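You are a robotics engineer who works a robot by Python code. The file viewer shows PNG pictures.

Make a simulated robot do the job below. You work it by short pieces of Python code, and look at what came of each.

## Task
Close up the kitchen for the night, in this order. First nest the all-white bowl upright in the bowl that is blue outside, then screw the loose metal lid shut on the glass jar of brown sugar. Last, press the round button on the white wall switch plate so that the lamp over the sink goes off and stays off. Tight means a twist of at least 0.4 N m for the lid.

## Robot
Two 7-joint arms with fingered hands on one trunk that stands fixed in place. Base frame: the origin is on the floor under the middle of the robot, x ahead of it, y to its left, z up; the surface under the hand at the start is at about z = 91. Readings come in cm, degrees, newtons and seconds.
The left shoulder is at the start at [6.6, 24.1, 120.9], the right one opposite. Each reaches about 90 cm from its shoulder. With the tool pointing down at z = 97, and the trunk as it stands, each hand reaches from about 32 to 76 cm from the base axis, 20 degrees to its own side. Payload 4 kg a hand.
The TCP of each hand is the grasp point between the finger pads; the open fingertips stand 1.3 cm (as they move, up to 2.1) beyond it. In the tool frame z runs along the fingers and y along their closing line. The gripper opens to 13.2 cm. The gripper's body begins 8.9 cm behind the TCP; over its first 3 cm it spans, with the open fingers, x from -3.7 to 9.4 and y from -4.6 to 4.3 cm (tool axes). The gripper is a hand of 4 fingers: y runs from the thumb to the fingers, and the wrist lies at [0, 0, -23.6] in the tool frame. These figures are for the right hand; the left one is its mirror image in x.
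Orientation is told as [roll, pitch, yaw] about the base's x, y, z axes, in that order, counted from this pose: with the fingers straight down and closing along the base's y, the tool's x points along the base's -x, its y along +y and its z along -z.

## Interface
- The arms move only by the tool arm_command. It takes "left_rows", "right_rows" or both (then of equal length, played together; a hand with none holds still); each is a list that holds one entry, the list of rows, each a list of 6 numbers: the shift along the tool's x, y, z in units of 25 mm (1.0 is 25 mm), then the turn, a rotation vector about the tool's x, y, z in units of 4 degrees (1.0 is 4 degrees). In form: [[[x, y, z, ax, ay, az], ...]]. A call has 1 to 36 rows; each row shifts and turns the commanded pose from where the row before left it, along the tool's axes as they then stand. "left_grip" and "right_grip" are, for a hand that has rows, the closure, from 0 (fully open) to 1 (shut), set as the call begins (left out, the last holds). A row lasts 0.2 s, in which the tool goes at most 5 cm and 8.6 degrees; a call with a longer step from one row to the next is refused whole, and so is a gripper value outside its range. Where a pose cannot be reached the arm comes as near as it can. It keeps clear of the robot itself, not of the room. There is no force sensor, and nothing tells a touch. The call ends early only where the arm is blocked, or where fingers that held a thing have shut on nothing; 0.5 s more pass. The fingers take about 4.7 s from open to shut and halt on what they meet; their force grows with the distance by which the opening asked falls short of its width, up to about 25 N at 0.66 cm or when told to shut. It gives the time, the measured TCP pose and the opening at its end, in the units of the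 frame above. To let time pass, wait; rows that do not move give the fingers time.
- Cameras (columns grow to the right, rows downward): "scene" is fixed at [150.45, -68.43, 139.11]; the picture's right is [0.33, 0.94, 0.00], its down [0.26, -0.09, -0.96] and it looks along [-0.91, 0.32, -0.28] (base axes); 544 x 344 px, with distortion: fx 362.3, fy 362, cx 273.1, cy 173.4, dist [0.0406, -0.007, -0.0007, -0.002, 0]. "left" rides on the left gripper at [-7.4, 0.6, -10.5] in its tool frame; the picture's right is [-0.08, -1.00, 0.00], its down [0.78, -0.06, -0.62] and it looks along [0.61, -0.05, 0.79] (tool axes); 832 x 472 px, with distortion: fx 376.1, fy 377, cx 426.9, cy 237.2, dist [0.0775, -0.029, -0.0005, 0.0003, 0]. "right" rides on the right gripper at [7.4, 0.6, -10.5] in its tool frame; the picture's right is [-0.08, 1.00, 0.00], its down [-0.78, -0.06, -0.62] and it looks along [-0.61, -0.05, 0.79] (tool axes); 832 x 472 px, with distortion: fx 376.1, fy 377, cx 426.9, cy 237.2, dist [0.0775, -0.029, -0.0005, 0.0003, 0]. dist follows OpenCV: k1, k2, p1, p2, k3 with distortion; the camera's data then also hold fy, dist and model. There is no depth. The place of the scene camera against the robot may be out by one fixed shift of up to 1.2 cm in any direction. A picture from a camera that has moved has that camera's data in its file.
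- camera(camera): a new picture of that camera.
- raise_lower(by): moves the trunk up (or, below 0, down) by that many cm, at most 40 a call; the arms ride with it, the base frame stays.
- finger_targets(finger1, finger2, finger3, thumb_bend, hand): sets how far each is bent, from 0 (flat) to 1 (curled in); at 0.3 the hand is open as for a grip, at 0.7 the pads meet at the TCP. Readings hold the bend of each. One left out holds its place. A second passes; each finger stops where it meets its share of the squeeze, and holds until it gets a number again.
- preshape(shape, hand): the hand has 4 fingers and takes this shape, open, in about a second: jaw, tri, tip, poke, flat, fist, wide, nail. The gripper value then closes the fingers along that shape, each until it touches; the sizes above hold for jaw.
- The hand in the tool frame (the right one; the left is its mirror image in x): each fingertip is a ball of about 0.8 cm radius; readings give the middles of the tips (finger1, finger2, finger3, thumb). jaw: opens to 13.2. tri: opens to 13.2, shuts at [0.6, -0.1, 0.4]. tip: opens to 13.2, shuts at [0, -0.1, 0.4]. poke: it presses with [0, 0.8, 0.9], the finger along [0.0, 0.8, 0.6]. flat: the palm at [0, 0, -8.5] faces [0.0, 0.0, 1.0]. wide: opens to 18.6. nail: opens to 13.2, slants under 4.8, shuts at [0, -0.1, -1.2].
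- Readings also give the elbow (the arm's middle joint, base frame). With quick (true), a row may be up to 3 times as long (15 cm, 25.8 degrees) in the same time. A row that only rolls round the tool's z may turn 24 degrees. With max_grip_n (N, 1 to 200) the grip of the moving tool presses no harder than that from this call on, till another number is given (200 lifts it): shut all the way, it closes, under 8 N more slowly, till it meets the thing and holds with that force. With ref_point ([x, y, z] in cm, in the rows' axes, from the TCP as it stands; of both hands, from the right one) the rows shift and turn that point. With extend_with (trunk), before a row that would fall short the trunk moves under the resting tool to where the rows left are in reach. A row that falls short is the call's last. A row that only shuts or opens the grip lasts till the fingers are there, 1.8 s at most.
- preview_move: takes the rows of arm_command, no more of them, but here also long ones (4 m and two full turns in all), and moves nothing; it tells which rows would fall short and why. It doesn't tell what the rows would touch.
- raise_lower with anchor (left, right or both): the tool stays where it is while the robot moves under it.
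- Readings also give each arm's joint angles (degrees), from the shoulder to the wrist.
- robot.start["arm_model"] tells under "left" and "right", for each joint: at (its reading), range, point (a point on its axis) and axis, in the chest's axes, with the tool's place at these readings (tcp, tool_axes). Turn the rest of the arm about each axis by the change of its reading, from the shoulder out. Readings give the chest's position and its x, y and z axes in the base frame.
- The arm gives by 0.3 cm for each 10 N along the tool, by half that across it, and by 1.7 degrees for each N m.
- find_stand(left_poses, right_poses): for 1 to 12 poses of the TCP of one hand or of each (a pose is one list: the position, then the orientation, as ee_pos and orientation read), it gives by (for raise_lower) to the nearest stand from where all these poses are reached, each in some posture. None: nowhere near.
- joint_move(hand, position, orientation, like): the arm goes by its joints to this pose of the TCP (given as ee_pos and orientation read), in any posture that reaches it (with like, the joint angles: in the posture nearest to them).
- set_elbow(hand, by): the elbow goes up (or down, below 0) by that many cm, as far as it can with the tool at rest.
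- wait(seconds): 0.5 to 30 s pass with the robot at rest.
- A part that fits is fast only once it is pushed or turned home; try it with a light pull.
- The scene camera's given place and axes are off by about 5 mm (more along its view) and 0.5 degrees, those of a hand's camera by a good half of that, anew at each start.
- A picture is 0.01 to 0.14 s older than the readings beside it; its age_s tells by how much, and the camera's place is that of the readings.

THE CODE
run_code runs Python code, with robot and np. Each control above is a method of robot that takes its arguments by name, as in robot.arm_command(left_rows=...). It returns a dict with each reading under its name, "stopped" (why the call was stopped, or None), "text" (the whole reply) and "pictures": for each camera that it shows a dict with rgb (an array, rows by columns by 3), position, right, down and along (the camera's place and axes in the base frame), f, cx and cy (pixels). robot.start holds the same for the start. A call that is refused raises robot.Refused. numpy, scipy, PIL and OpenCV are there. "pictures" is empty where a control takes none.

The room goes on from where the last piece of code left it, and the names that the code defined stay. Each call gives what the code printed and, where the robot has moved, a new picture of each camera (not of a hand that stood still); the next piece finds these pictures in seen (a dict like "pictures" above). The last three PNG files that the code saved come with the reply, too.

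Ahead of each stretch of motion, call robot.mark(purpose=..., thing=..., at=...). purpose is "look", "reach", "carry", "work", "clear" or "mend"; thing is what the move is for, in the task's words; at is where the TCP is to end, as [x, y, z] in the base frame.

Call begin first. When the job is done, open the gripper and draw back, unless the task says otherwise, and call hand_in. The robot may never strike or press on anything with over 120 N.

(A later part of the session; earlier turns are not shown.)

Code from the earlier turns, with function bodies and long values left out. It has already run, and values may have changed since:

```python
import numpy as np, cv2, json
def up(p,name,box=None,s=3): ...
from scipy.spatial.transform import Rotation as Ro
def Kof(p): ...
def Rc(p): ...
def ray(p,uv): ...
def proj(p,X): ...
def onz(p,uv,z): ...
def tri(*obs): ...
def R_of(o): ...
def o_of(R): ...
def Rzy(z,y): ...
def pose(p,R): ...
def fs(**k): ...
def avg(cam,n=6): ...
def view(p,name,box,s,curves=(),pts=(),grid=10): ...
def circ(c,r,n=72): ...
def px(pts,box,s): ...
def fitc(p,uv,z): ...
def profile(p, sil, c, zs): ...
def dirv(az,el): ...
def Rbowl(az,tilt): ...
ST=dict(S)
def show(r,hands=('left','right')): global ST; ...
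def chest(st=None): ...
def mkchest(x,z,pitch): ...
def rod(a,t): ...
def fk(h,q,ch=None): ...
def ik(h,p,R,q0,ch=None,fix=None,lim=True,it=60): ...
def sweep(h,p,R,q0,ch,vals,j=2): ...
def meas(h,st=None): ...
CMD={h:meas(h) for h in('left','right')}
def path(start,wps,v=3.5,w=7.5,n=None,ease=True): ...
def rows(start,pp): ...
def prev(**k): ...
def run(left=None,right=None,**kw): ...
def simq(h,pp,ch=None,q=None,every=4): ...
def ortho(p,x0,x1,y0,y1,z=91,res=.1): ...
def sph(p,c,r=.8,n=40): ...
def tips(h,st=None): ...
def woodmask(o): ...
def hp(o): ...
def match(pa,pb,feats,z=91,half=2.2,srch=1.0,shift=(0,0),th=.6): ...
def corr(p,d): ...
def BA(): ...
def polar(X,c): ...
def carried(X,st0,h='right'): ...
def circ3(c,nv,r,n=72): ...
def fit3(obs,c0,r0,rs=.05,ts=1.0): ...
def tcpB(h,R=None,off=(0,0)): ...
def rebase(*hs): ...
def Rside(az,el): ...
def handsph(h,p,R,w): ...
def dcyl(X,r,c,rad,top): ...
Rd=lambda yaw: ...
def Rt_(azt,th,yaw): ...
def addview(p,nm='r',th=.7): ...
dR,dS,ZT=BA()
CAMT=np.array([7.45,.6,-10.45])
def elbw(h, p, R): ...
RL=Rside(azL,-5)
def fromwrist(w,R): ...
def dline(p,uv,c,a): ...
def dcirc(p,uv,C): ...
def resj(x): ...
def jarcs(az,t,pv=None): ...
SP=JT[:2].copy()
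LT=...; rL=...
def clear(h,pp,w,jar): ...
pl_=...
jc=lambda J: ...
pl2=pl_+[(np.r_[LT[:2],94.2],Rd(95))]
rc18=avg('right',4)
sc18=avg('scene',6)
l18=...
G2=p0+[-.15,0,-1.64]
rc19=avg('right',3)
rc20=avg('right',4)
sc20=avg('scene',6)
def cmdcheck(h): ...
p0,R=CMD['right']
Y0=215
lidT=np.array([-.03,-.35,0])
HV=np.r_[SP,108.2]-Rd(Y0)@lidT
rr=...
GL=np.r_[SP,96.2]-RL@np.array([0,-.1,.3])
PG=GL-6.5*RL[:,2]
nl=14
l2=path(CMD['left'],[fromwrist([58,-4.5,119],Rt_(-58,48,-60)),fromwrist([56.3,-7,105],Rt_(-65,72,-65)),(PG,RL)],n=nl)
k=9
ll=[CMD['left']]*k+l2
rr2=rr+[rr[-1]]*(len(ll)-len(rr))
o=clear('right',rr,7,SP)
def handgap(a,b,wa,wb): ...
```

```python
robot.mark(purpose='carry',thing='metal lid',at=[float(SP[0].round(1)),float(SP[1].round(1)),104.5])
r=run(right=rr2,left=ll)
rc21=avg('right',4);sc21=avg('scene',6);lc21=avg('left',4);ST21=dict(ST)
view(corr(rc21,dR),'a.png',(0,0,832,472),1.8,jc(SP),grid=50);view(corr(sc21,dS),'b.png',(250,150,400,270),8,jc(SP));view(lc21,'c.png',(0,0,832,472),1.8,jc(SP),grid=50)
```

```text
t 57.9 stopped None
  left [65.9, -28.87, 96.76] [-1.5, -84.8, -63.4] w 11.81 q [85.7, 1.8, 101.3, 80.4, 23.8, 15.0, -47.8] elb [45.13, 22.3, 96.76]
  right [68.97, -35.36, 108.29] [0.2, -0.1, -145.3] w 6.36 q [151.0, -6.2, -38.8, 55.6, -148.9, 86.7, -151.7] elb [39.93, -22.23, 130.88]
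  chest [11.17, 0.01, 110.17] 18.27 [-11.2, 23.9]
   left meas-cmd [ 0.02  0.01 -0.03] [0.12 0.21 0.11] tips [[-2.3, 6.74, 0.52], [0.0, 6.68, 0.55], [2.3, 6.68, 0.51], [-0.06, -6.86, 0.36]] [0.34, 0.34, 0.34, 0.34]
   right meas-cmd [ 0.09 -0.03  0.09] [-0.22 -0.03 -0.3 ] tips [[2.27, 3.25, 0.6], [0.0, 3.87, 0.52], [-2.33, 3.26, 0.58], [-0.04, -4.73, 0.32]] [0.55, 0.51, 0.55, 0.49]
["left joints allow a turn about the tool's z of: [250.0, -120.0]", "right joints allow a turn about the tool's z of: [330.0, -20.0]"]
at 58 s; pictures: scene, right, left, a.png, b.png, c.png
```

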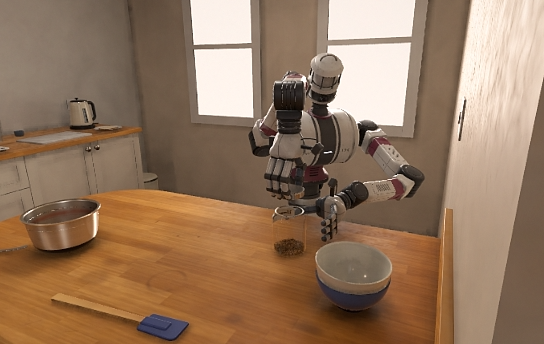

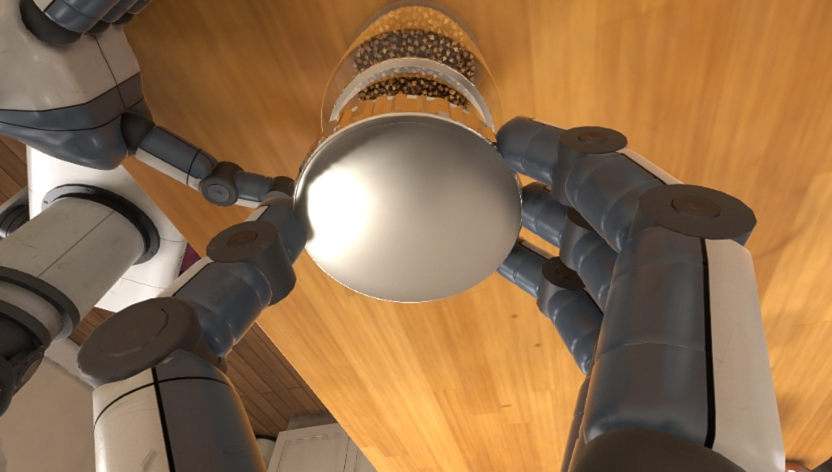

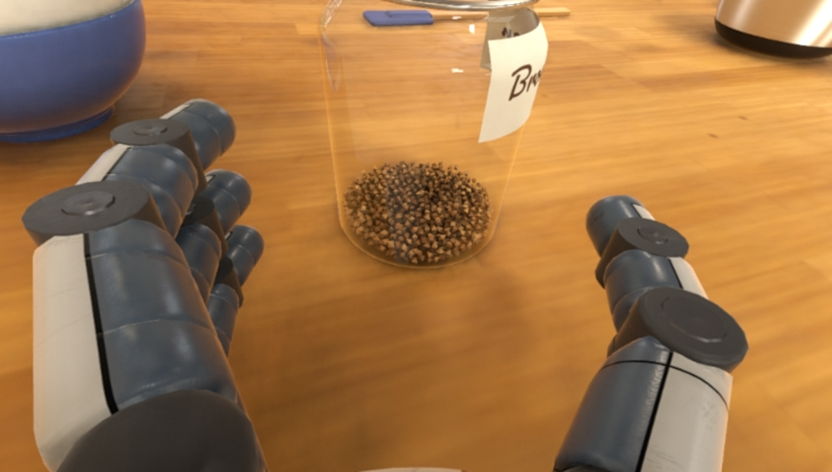

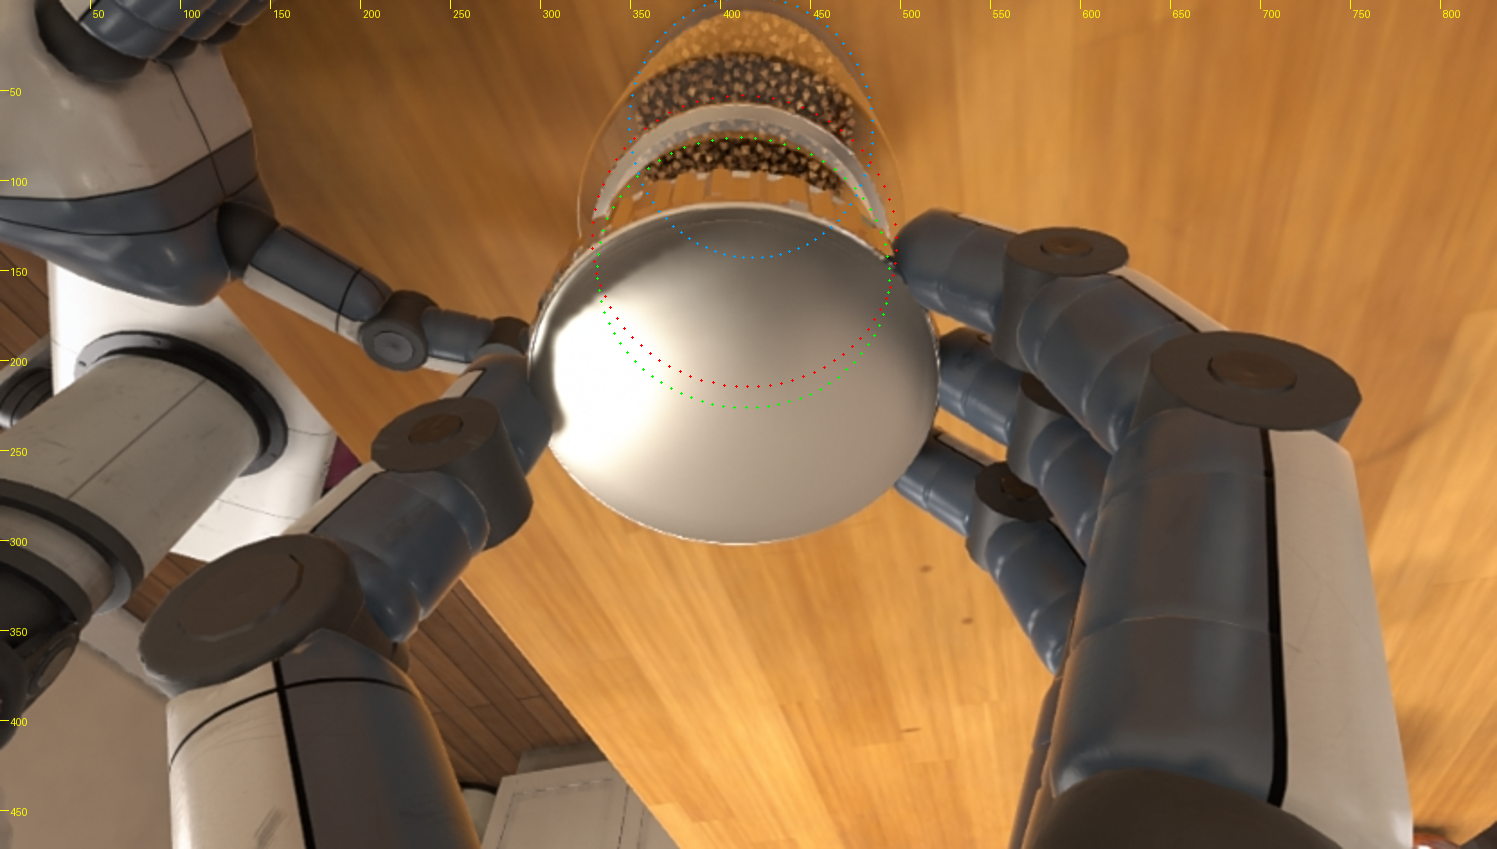

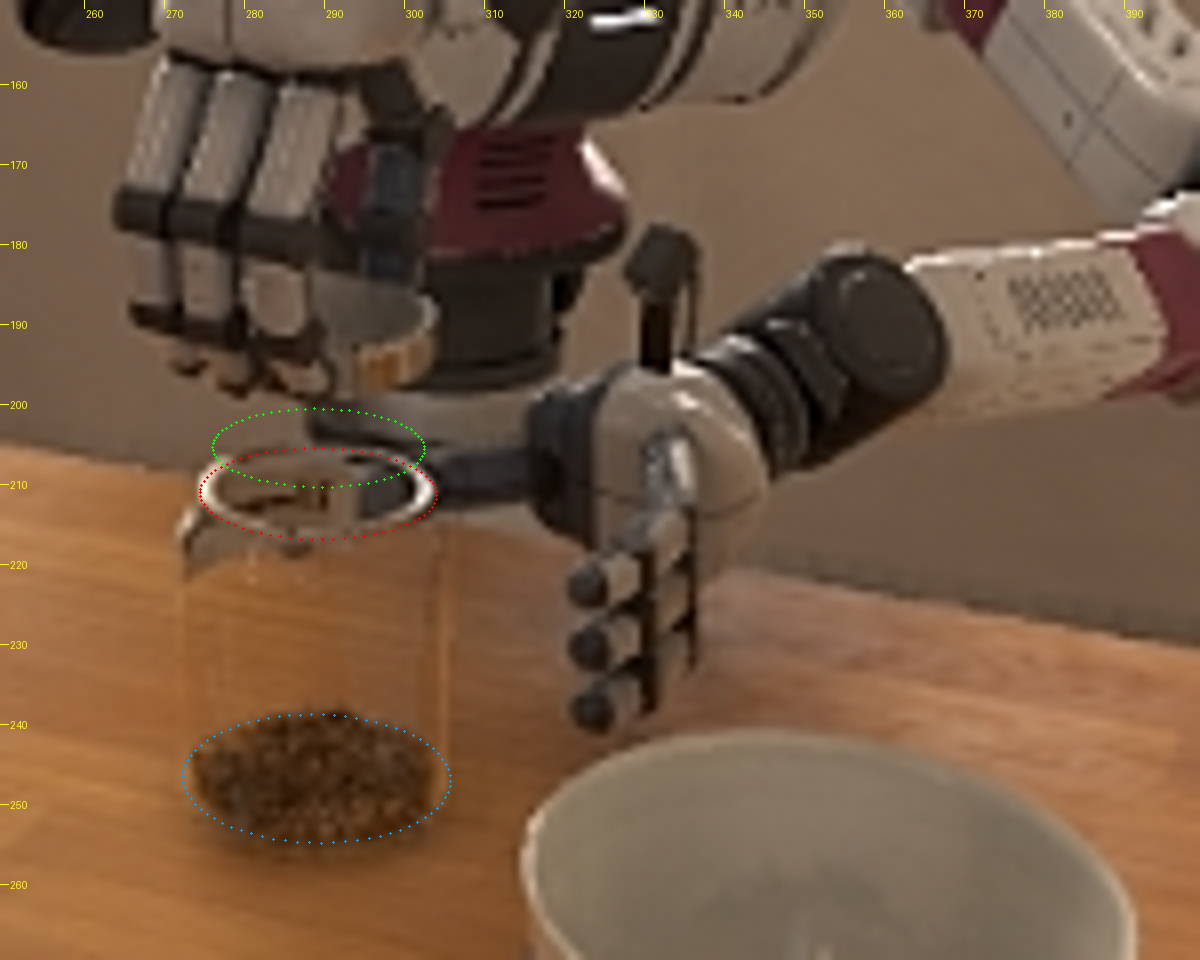

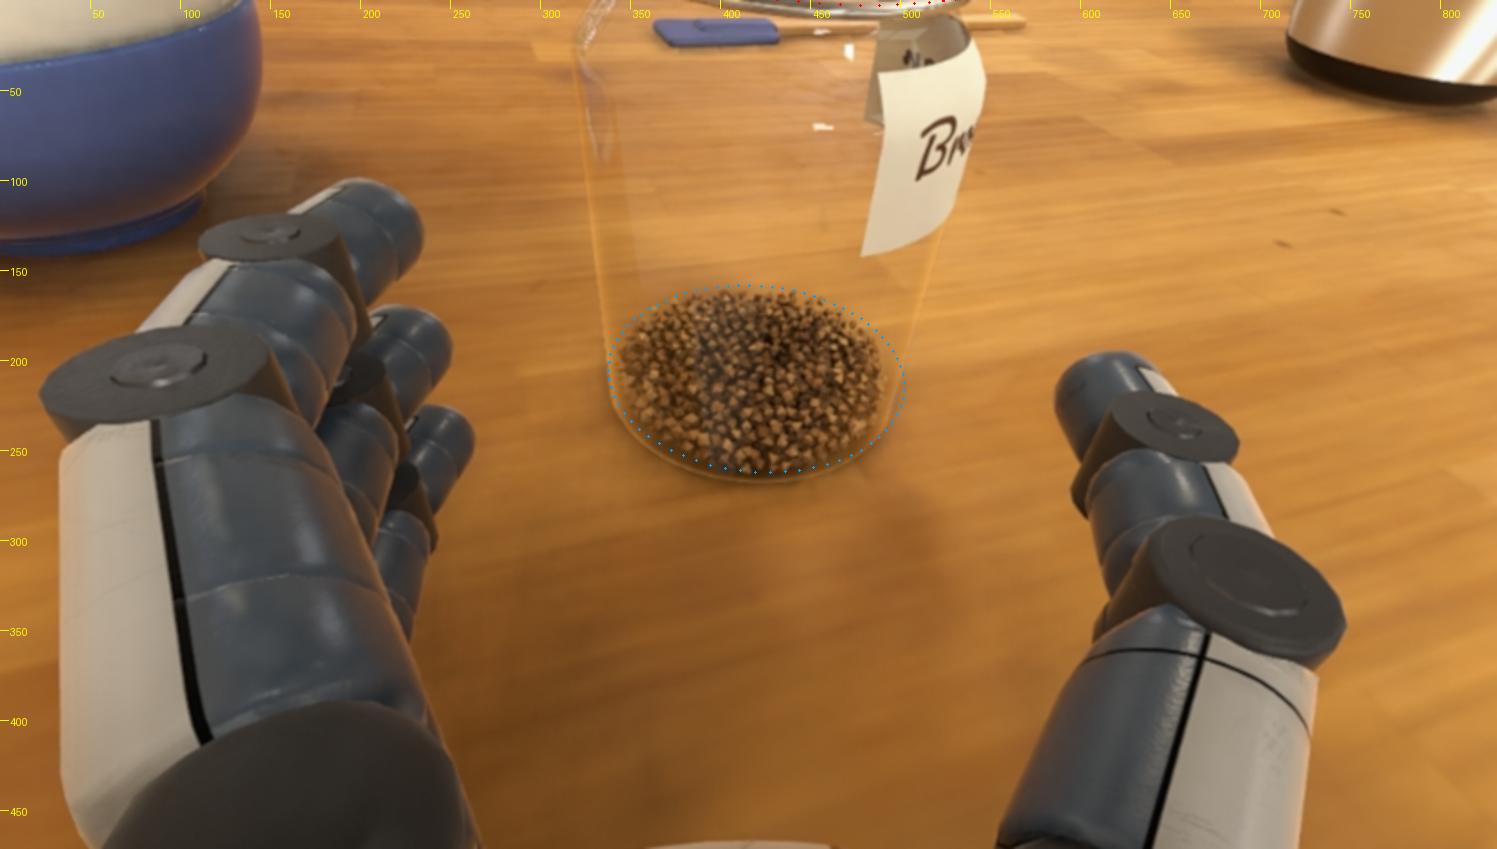

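```python
GL=np.r_[68.58,-35.1,96.2]-RL@np.array([0,-.1,.35])
robot.mark(purpose='reach',thing='glass jar of brown sugar',at=[float(x) for x in GL.round(1)])
r=run(left=path(CMD['left'],[(GL,RL)],v=1.8),left_grip=0.17)
lc22=avg('left',2);rc22=avg('right',3)
r=run(left=[CMD['left']],left_grip=1.0)
rc23=avg('right',5);sc23=avg('scene',6);lc23=avg('left',4);ST23=dict(ST);show(r)
view(corr(rc23,dR),'a.png',(270,0,560,200),5,jc(SP),grid=20);view(corr(sc23,dS),'b.png',(250,170,350,270),10,jc(SP));view(lc23,'c.png',(0,0,832,472),1.8,jc(SP),grid=50)
```

```text
t 59.4 stopped None
  left [68.26, -34.69, 96.02] [-2.5, -84.7, -62.6] w 10.67 q [89.8, -9.8, 97.0, 61.0, 26.4, 6.9, -46.8] elb [44.73, 15.47, 99.01]
  chest [11.16, 0.01, 110.17] 18.27 [-11.2, 23.9]
   left meas-cmd [-0.26  0.05 -0.21] [ 0.17  0.33 -0.09] tips [[-2.35, 6.23, 0.59], [0.0, 6.15, 0.56], [2.25, 6.22, 0.53], [-0.03, -6.25, 0.43]] [0.37, 0.37, 0.37, 0.39]
["left joints allow a turn about the tool's z of: [210.0, -80.0]"]
t 61.5 stopped None
  left [68.28, -34.65, 96.0] [-1.9, -84.8, -63.0] w 8.11 q [89.7, -9.8, 97.2, 61.1, 26.3, 7.1, -46.8] elb [44.77, 15.08, 99.15]
  chest [11.16, 0.01, 110.17] 18.27 [-11.2, 23.9]
   left meas-cmd [-0.24  0.09 -0.23] [0.11 0.24 0.11] tips [[-2.31, 5.04, 0.55], [0.02, 4.92, 0.43], [2.32, 4.92, 0.51], [0.01, -5.0, 0.43]] [0.45, 0.45, 0.45, 0.46]
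["left joints allow a turn about the tool's z of: [210.0, -80.0]"]
t 61.5 stopped None
  left [68.28, -34.65, 96.0] [-1.9, -84.8, -63.0] w 8.11 q [89.7, -9.8, 97.2, 61.1, 26.3, 7.1, -46.8] elb [44.77, 15.08, 99.15]
  right [68.97, -35.37, 108.26] [0.2, -0.1, -145.3] w 6.39 q [151.0, -6.2, -38.8, 55.6, -148.9, 86.7, -151.6] elb [39.93, -22.23, 130.88]
  chest [11.16, 0.01, 110.17] 18.27 [-11.2, 23.9]
at 62 s; pictures: scene, left, a.png, b.png, c.png
```

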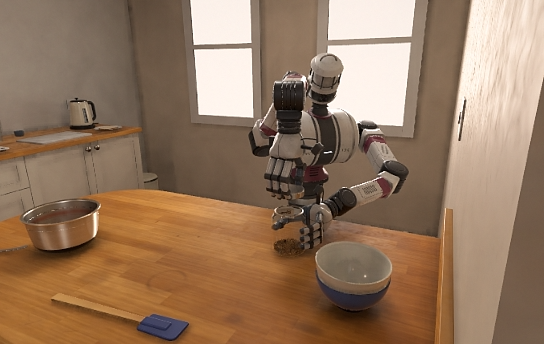

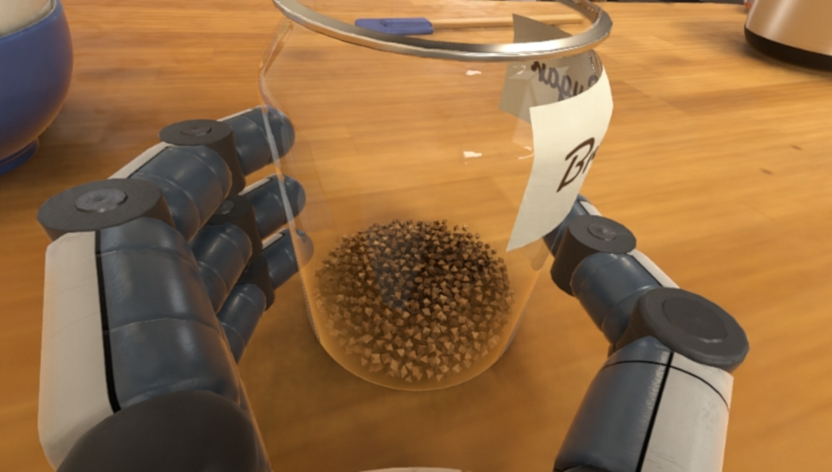

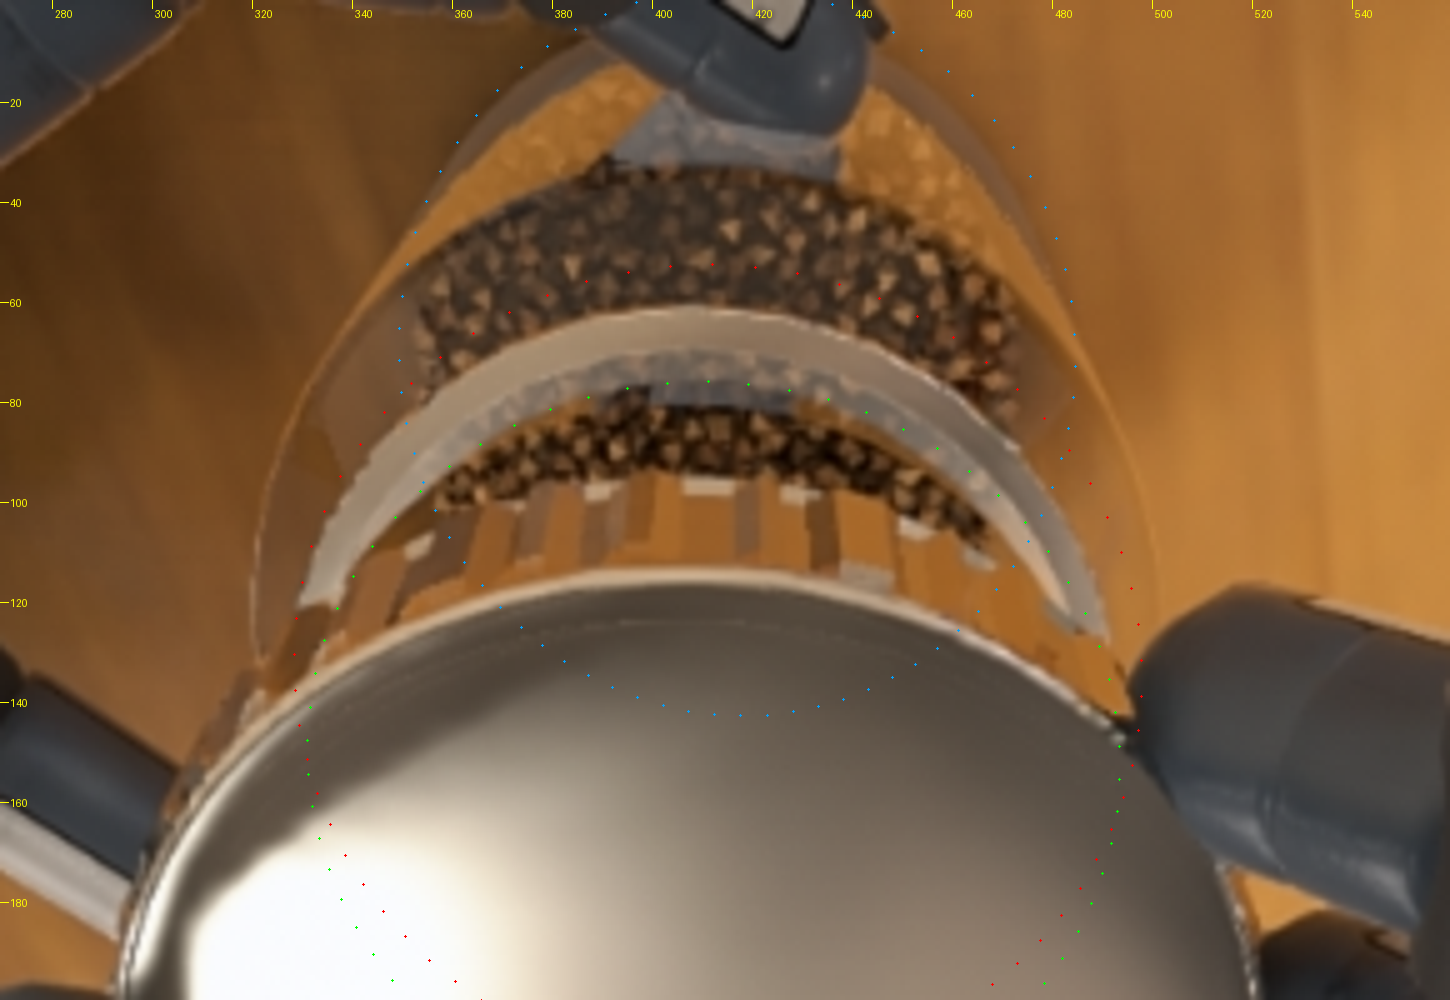

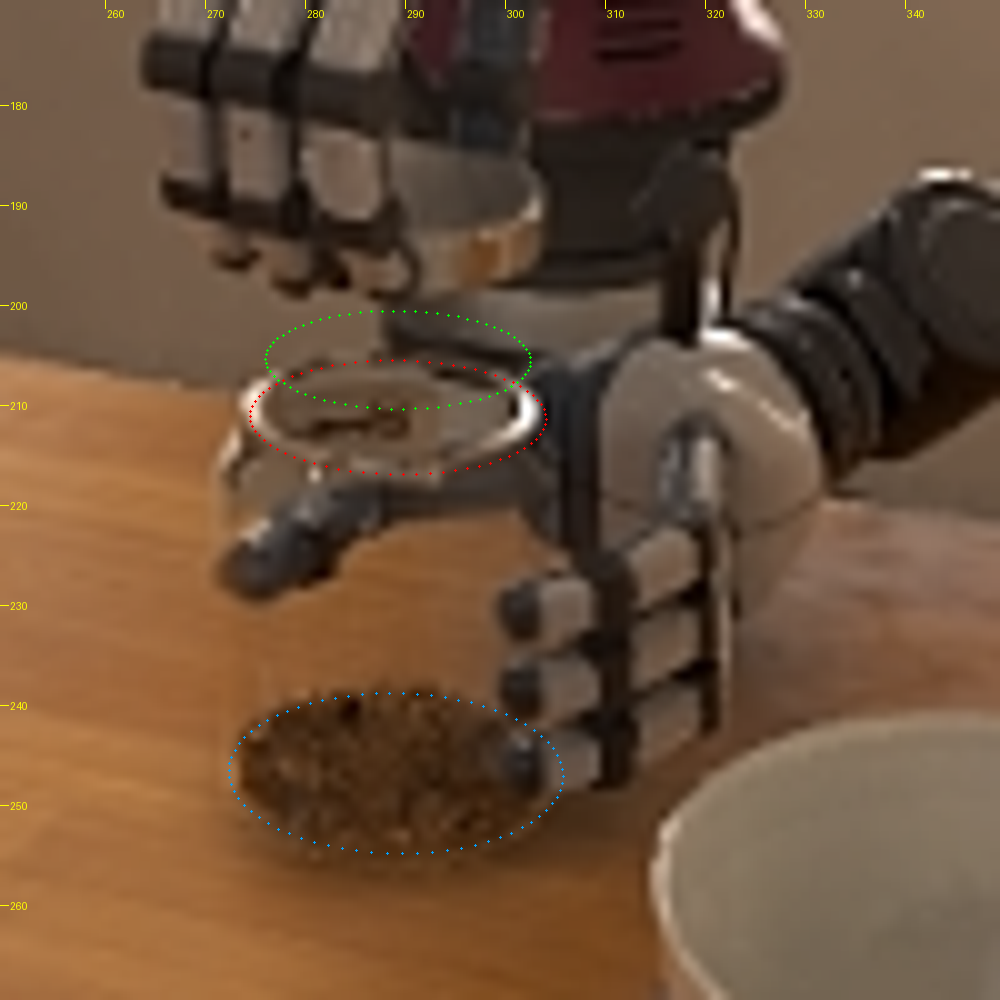

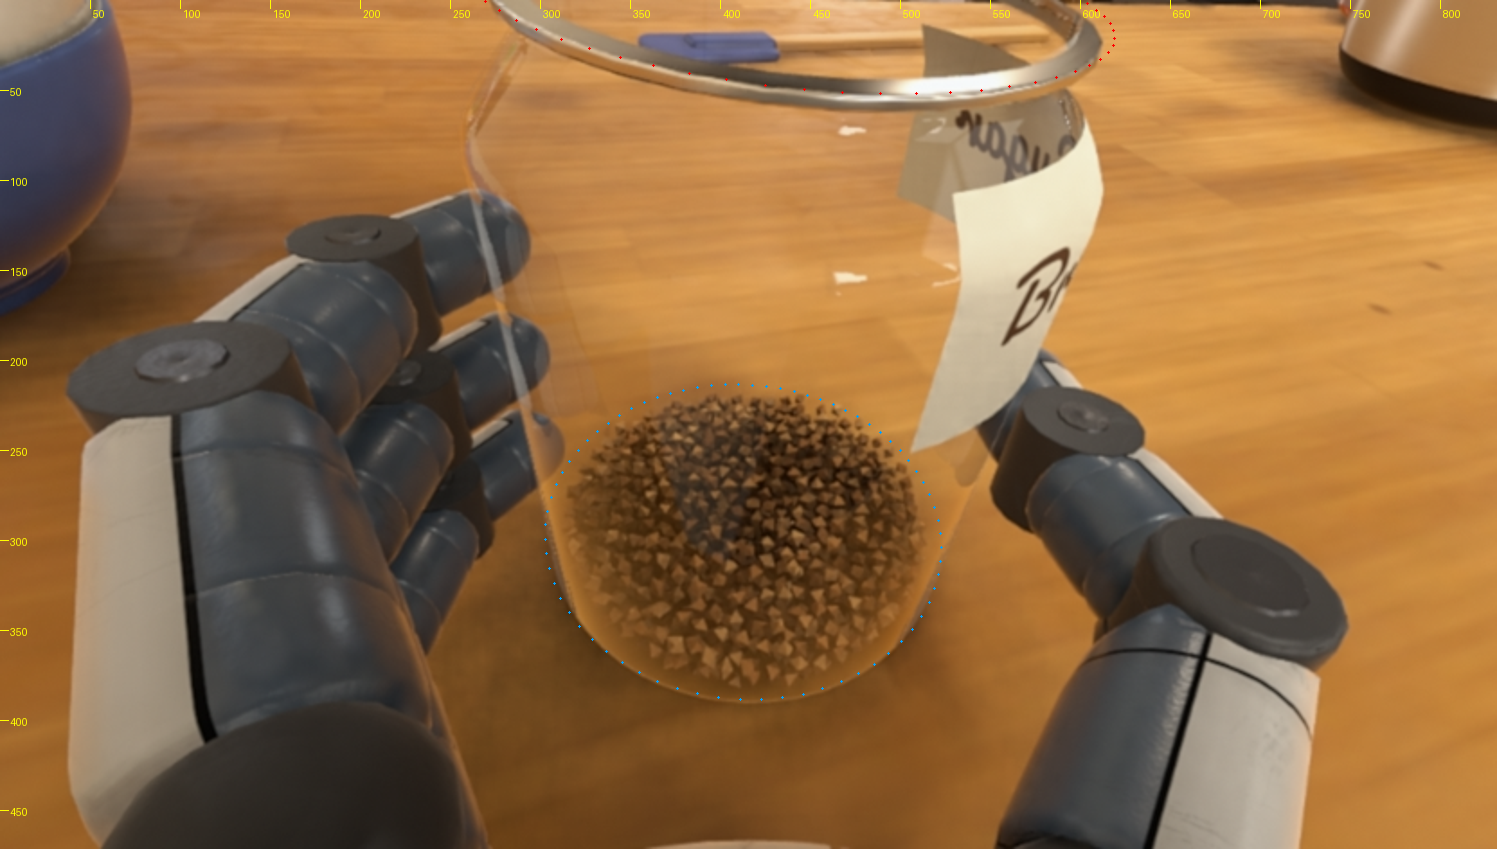

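```python
j23=px([(298,600),(330,520),(380,445),(450,382),(540,334),(620,312),(700,305),(790,313),(880,340),(960,388),(1030,462),(1080,550),(1108,635)],(270,0),5)
l23=np.vstack([px([(120,960),(150,870),(220,775),(320,685),(450,612),(580,575),(700,566),(830,578),(960,622),(1080,695),(1225,870),(1256,970)],(270,0),5),px([(600,470),(660,525),(740,544),(820,530),(880,495)],(0,0),1.8)])
pr_=corr(rc23,dR)
for z in(102.0,102.15,102.3):print(fitc(pr_,j23,z))
for z in(108.2,108.4,108.6):print(fitc(pr_,l23,z))
print('cam-derived tcp',rc23['position']-meas('right')[1]@CAMT)
cl,nl_,_=fit3([(pr_,l23,1)],[68.6,-35,108.4],3.77,.01)
T=tips('left');print('left grip centre',(T[:3].mean(0)+T[3])/2)
p,R=meas('right');print('lid by tips',p+R@np.array([-.03,-.38,0]),'lid in tool',R.T@(cl-p))
s23=px([(239,408),(265,375),(380,352),(500,372),(537,408),(505,450),(400,468),(290,455)],(250,170),10)
print(fitc(corr(sc23,dS),s23,102.3))
jl=px([(490,5),(560,50),(680,88),(820,108),(950,108),(1050,90),(1102,42)],(0,0),1.8)
cj=fitc(pr_,j23,102.3);view(pr_,'a.png',(270,0,560,320),4,[circ(cj[:3],cj[3]),circ3(cl,nl_,3.77),circ([cl[0],cl[1],102.3],3.87)],grid=20)
```

```text
[ 68.29 -35.1  102.     3.86   0.02]
[ 68.36 -35.07 102.15   3.82   0.02]
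[ 68.42 -35.04 102.3    3.79   0.02]
[ 68.56 -35.17 108.2    3.81   0.11]
[ 68.69 -35.11 108.4    3.73   0.11]
[ 68.82 -35.04 108.6    3.66   0.11]
cam-derived tcp [ 68.73 -35.41 108.26]
c [ 68.63 -35.1  108.32] tilt 2.6 toward az 130 r 3.77 rms 2.23
left grip centre [ 68.46 -35.08  95.95]
lid by tips [ 68.73 -35.07 108.26] lid in tool [-0.13 -0.42 -0.06]
[ 68.1  -35.12 102.3    3.99   0.05]
at 62 s; pictures: a.png
```

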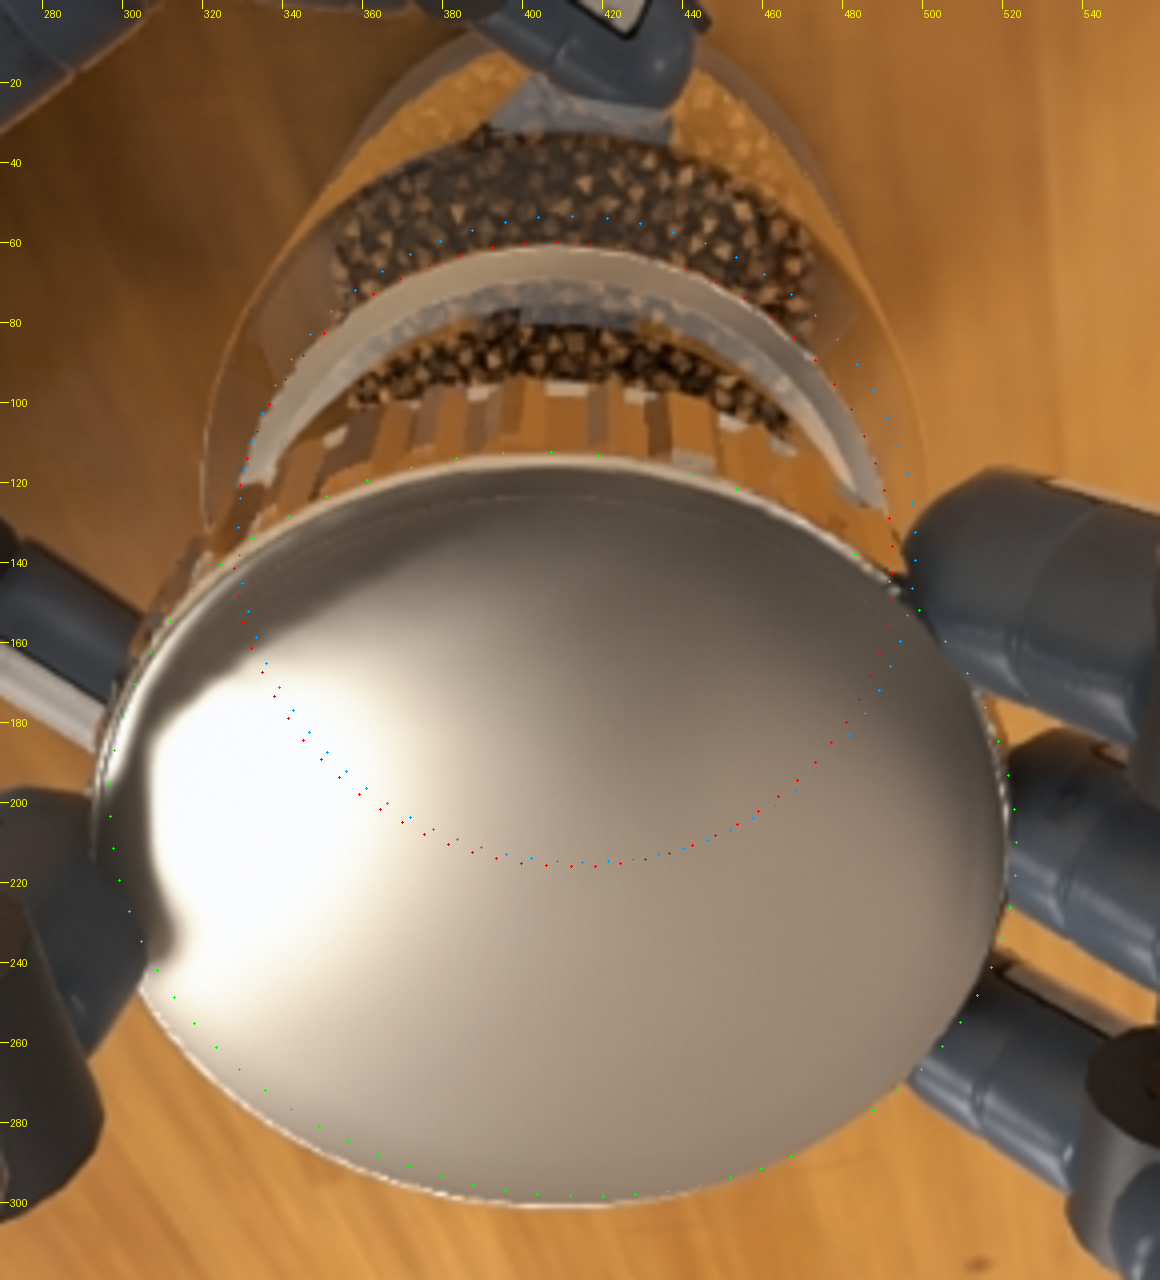

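```python
p0,R=CMD['right'];sh_=np.array([-.27,.02,0])
robot.mark(purpose='carry',thing='metal lid',at=[68.6,-35.3,104.2])
pp=[(p0+sh_*f+[0,0,-h],R) for f,h in((.5,.5),(1,1.4),(1,2.2),(1,2.75),(1,3.15),(1,3.45))]
r=run(right=pp)
def state(tag=None):
    global rcx,scx,lcx
    rcx=avg('right',3);scx=avg('scene',5);lcx=avg('left',3)
    print('cam tcp R',rcx['position']-meas('right')[1]@CAMT,'L',ST['left_ee_pos'],ST['left_fingertips'])
    view(corr(rcx,dR),'a.png',(200,0,640,340),3,grid=50);view(corr(scx,dS),'b.png',(250,170,350,270),9);view(lcx,'c.png',(150,0,720,420),2.4,grid=50)
state();rc24,lc24=rcx,lcx
```

```text
t 63.0 stopped None
  right [68.73, -35.41, 104.72] [0.1, -0.1, -145.3] w 6.39 q [150.4, -7.7, -38.1, 62.2, -147.8, 80.8, -153.6] elb [40.12, -21.58, 130.68]
  chest [11.16, -0.0, 110.17] 18.27 [-11.2, 23.9]
   right meas-cmd [ 0.12 -0.1  -0.03] [-0.14  0.02 -0.3 ] tips [[2.27, 3.25, 0.6], [0.0, 3.87, 0.52], [-2.33, 3.26, 0.58], [-0.04, -4.73, 0.32]] [0.55, 0.51, 0.55, 0.49]
["right joints allow a turn about the tool's z of: [220.0, -20.0]"]
cam tcp R [ 68.4  -35.37 104.7 ] L [68.28, -34.65, 96.0] [[-2.31, 5.04, 0.55], [0.02, 4.92, 0.43], [2.32, 4.92, 0.51], [-0.06, -5.01, 0.25]]
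at 63 s; pictures: scene, right, a.png, b.png, c.png
```

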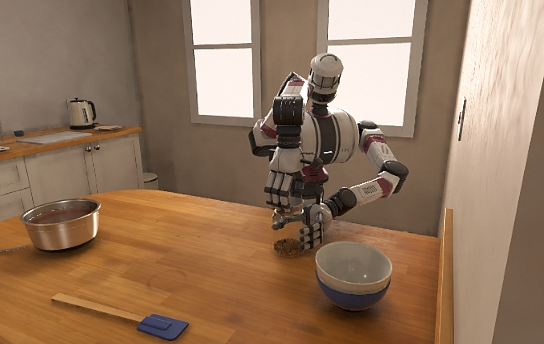

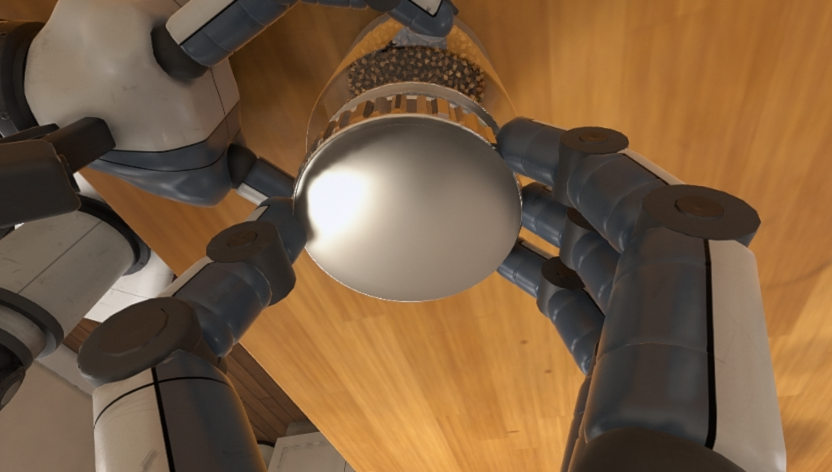

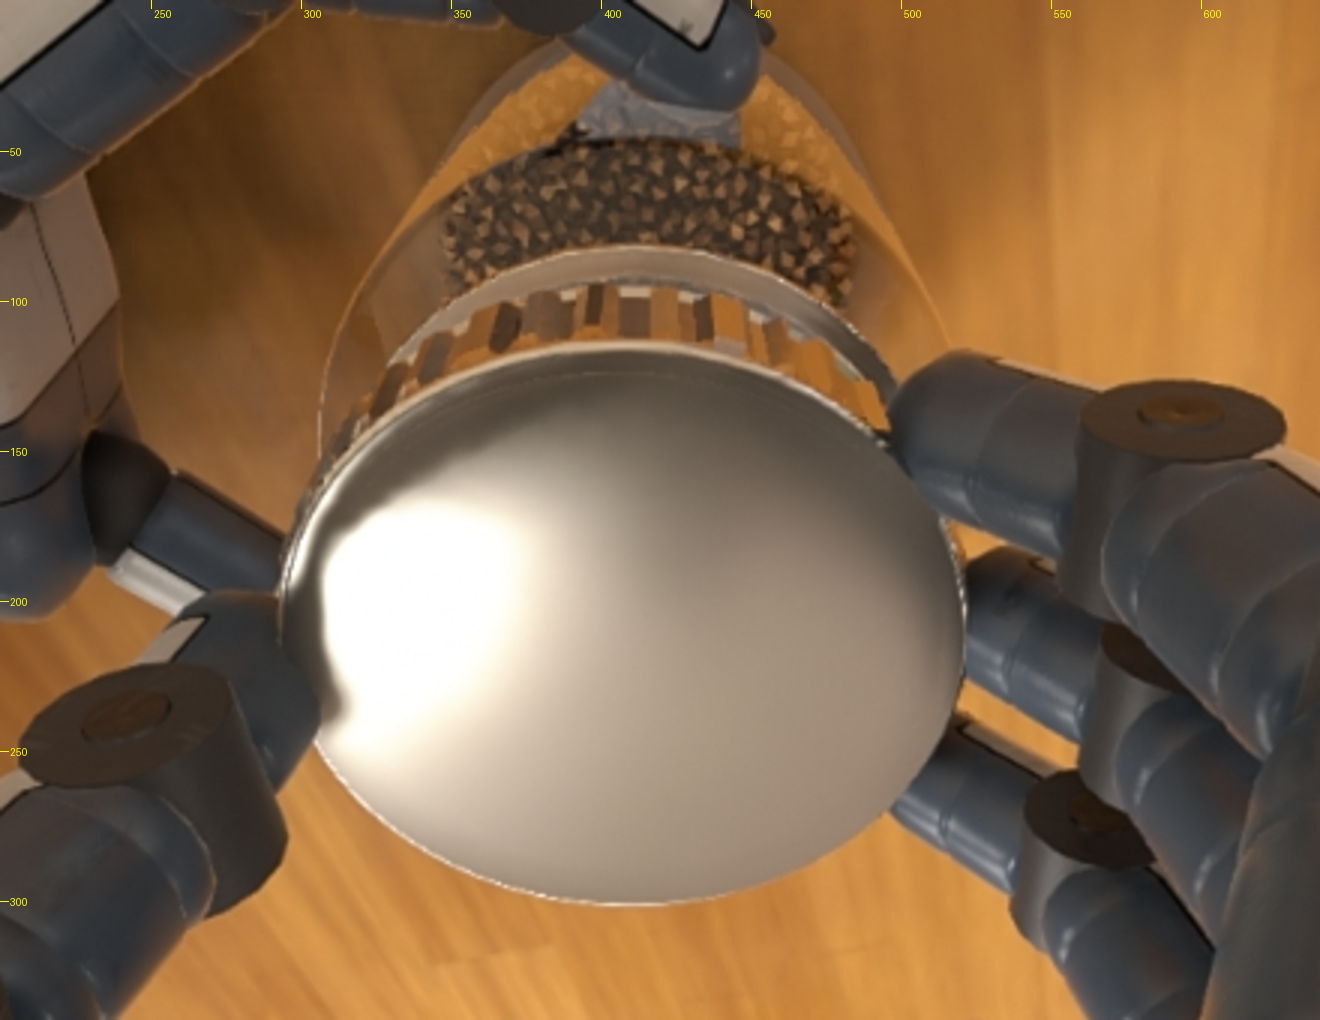

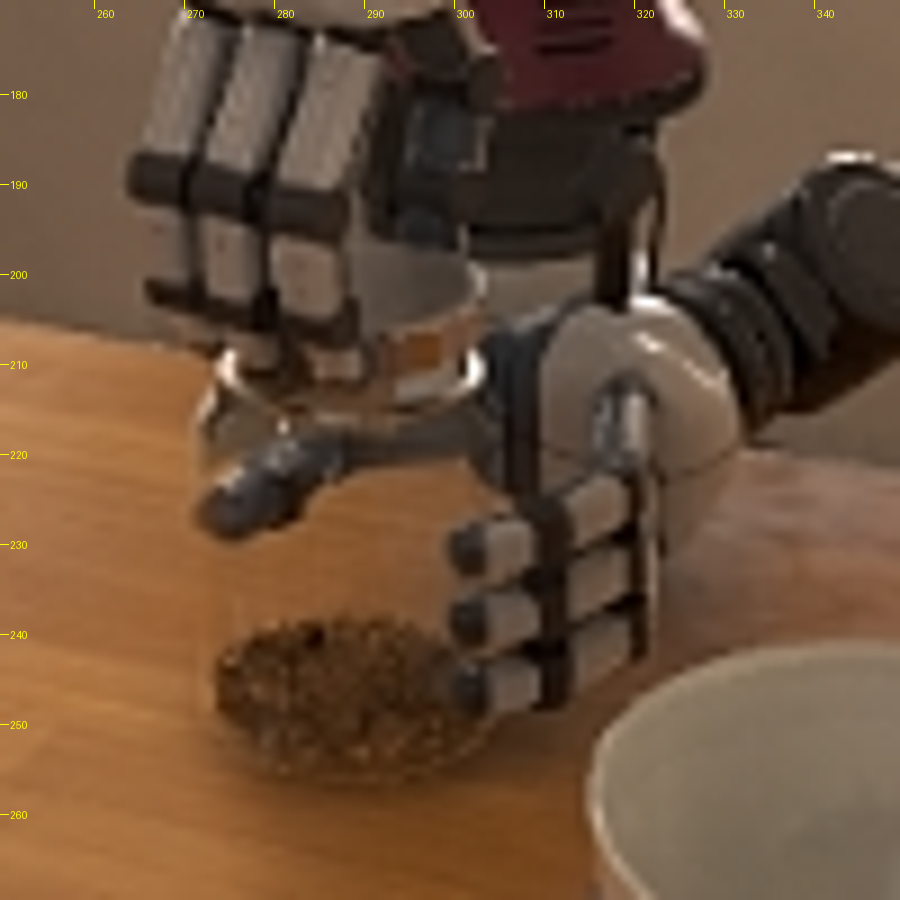

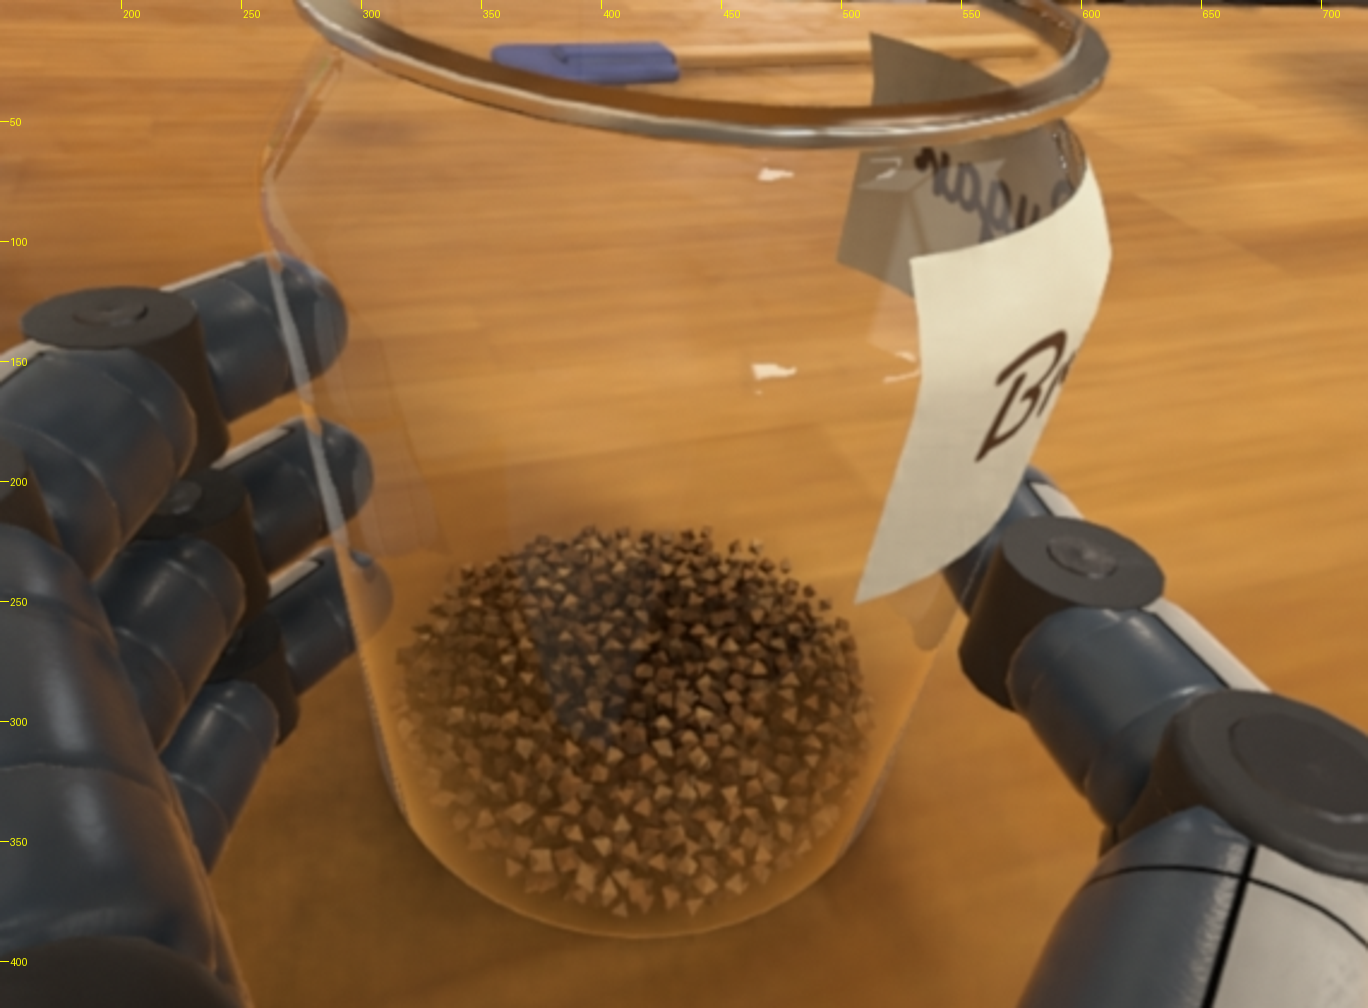

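```python
from scipy.ndimage import map_coordinates,gaussian_filter1d
def snap(p,C,rng=5):
    U=proj(p,C);T=np.roll(U,-1,0)-np.roll(U,1,0);T/=np.linalg.norm(T,axis=1)[:,None];N=np.c_[T[:,1],-T[:,0]]
    N*=np.sign(((U-U.mean(0))*N).sum(1))[:,None];t=np.arange(-rng,rng+.01,.25);im=p['rgb'].astype(float);out=[]
    for u,n in zip(U,N):
        q=u+t[:,None]*n;v=np.array([map_coordinates(im[...,k],[q[:,1],q[:,0]],order=1) for k in range(3)])
        g=np.linalg.norm(gaussian_filter1d(v,2,axis=1,order=1),axis=0);out.append(q[g.argmax()])
    return np.array(out)
def blend(a,b,name,box,s):
    A=a['rgb'].astype(float).mean(2);Bb=b['rgb'].astype(float).mean(2);up(np.dstack([A,Bb,Bb]).astype('u1'),name,box,s)
blend(rc23,rc24,'a.png',(270,70,550,320),4.5);blend(lc23,lc24,'c.png',(230,0,650,400),2.5)
pr_=corr(rc24,dR)
j24=px([(385,362),(440,305),(520,262),(625,244),(720,256),(800,292),(860,342),(898,392)],(200,0),3)
l24=px([(281,600),(305,510),(380,425),(480,367),(620,341),(750,362),(850,413),(945,520),(967,620),(890,810),(790,875),(640,906),(500,882),(390,825),(320,745)],(200,0),3)
for z in(102.0,102.15,102.3):print(fitc(pr_,j24,z))
for z in(104.7,104.85,105):print(fitc(pr_,l24,z))
cl,nl_,_=fit3([(pr_,l24,1)],[68.4,-35,104.8],3.77,.01)
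def turn(start,angs,dz,ax):
    p,R=start;o=[]
    for a,z in zip(angs,np.broadcast_to(dz,len(angs))):
        Q=Ro.from_euler('z',-a,degrees=True).as_matrix();c=np.r_[ax[:2],p[2]];o.append((c+Q@(p-c)+[0,0,z],Q@R))
    return o
AX=CMD['right'][0]+CMD['right'][1]@np.array([-.03,-.38,0])
print(prev(right=turn(CMD['right'],np.arange(0,331,10),-.6,AX))['text'])
```

```text
[ 68.28 -35.09 102.     3.83   0.  ]
[ 68.35 -35.06 102.15   3.79   0.  ]
[ 68.43 -35.02 102.3    3.75   0.  ]
[ 68.19 -35.12 104.7    3.84   0.02]
[ 68.29 -35.07 104.85   3.79   0.02]
[ 68.39 -35.02 105.     3.73   0.02]
c [ 68.32 -35.06 104.89] tilt 0.5 toward az -68 r 3.77 rms 0.45
every row is in reach
right fingertips at the last pose, as now bent (base frame): [[72.8, -34.5, 103.5], [72.3, -36.8, 103.5], [70.8, -38.6, 103.5], [64.5, -33.2, 103.8]]
at 63 s; pictures: scene, a.png, c.png
```

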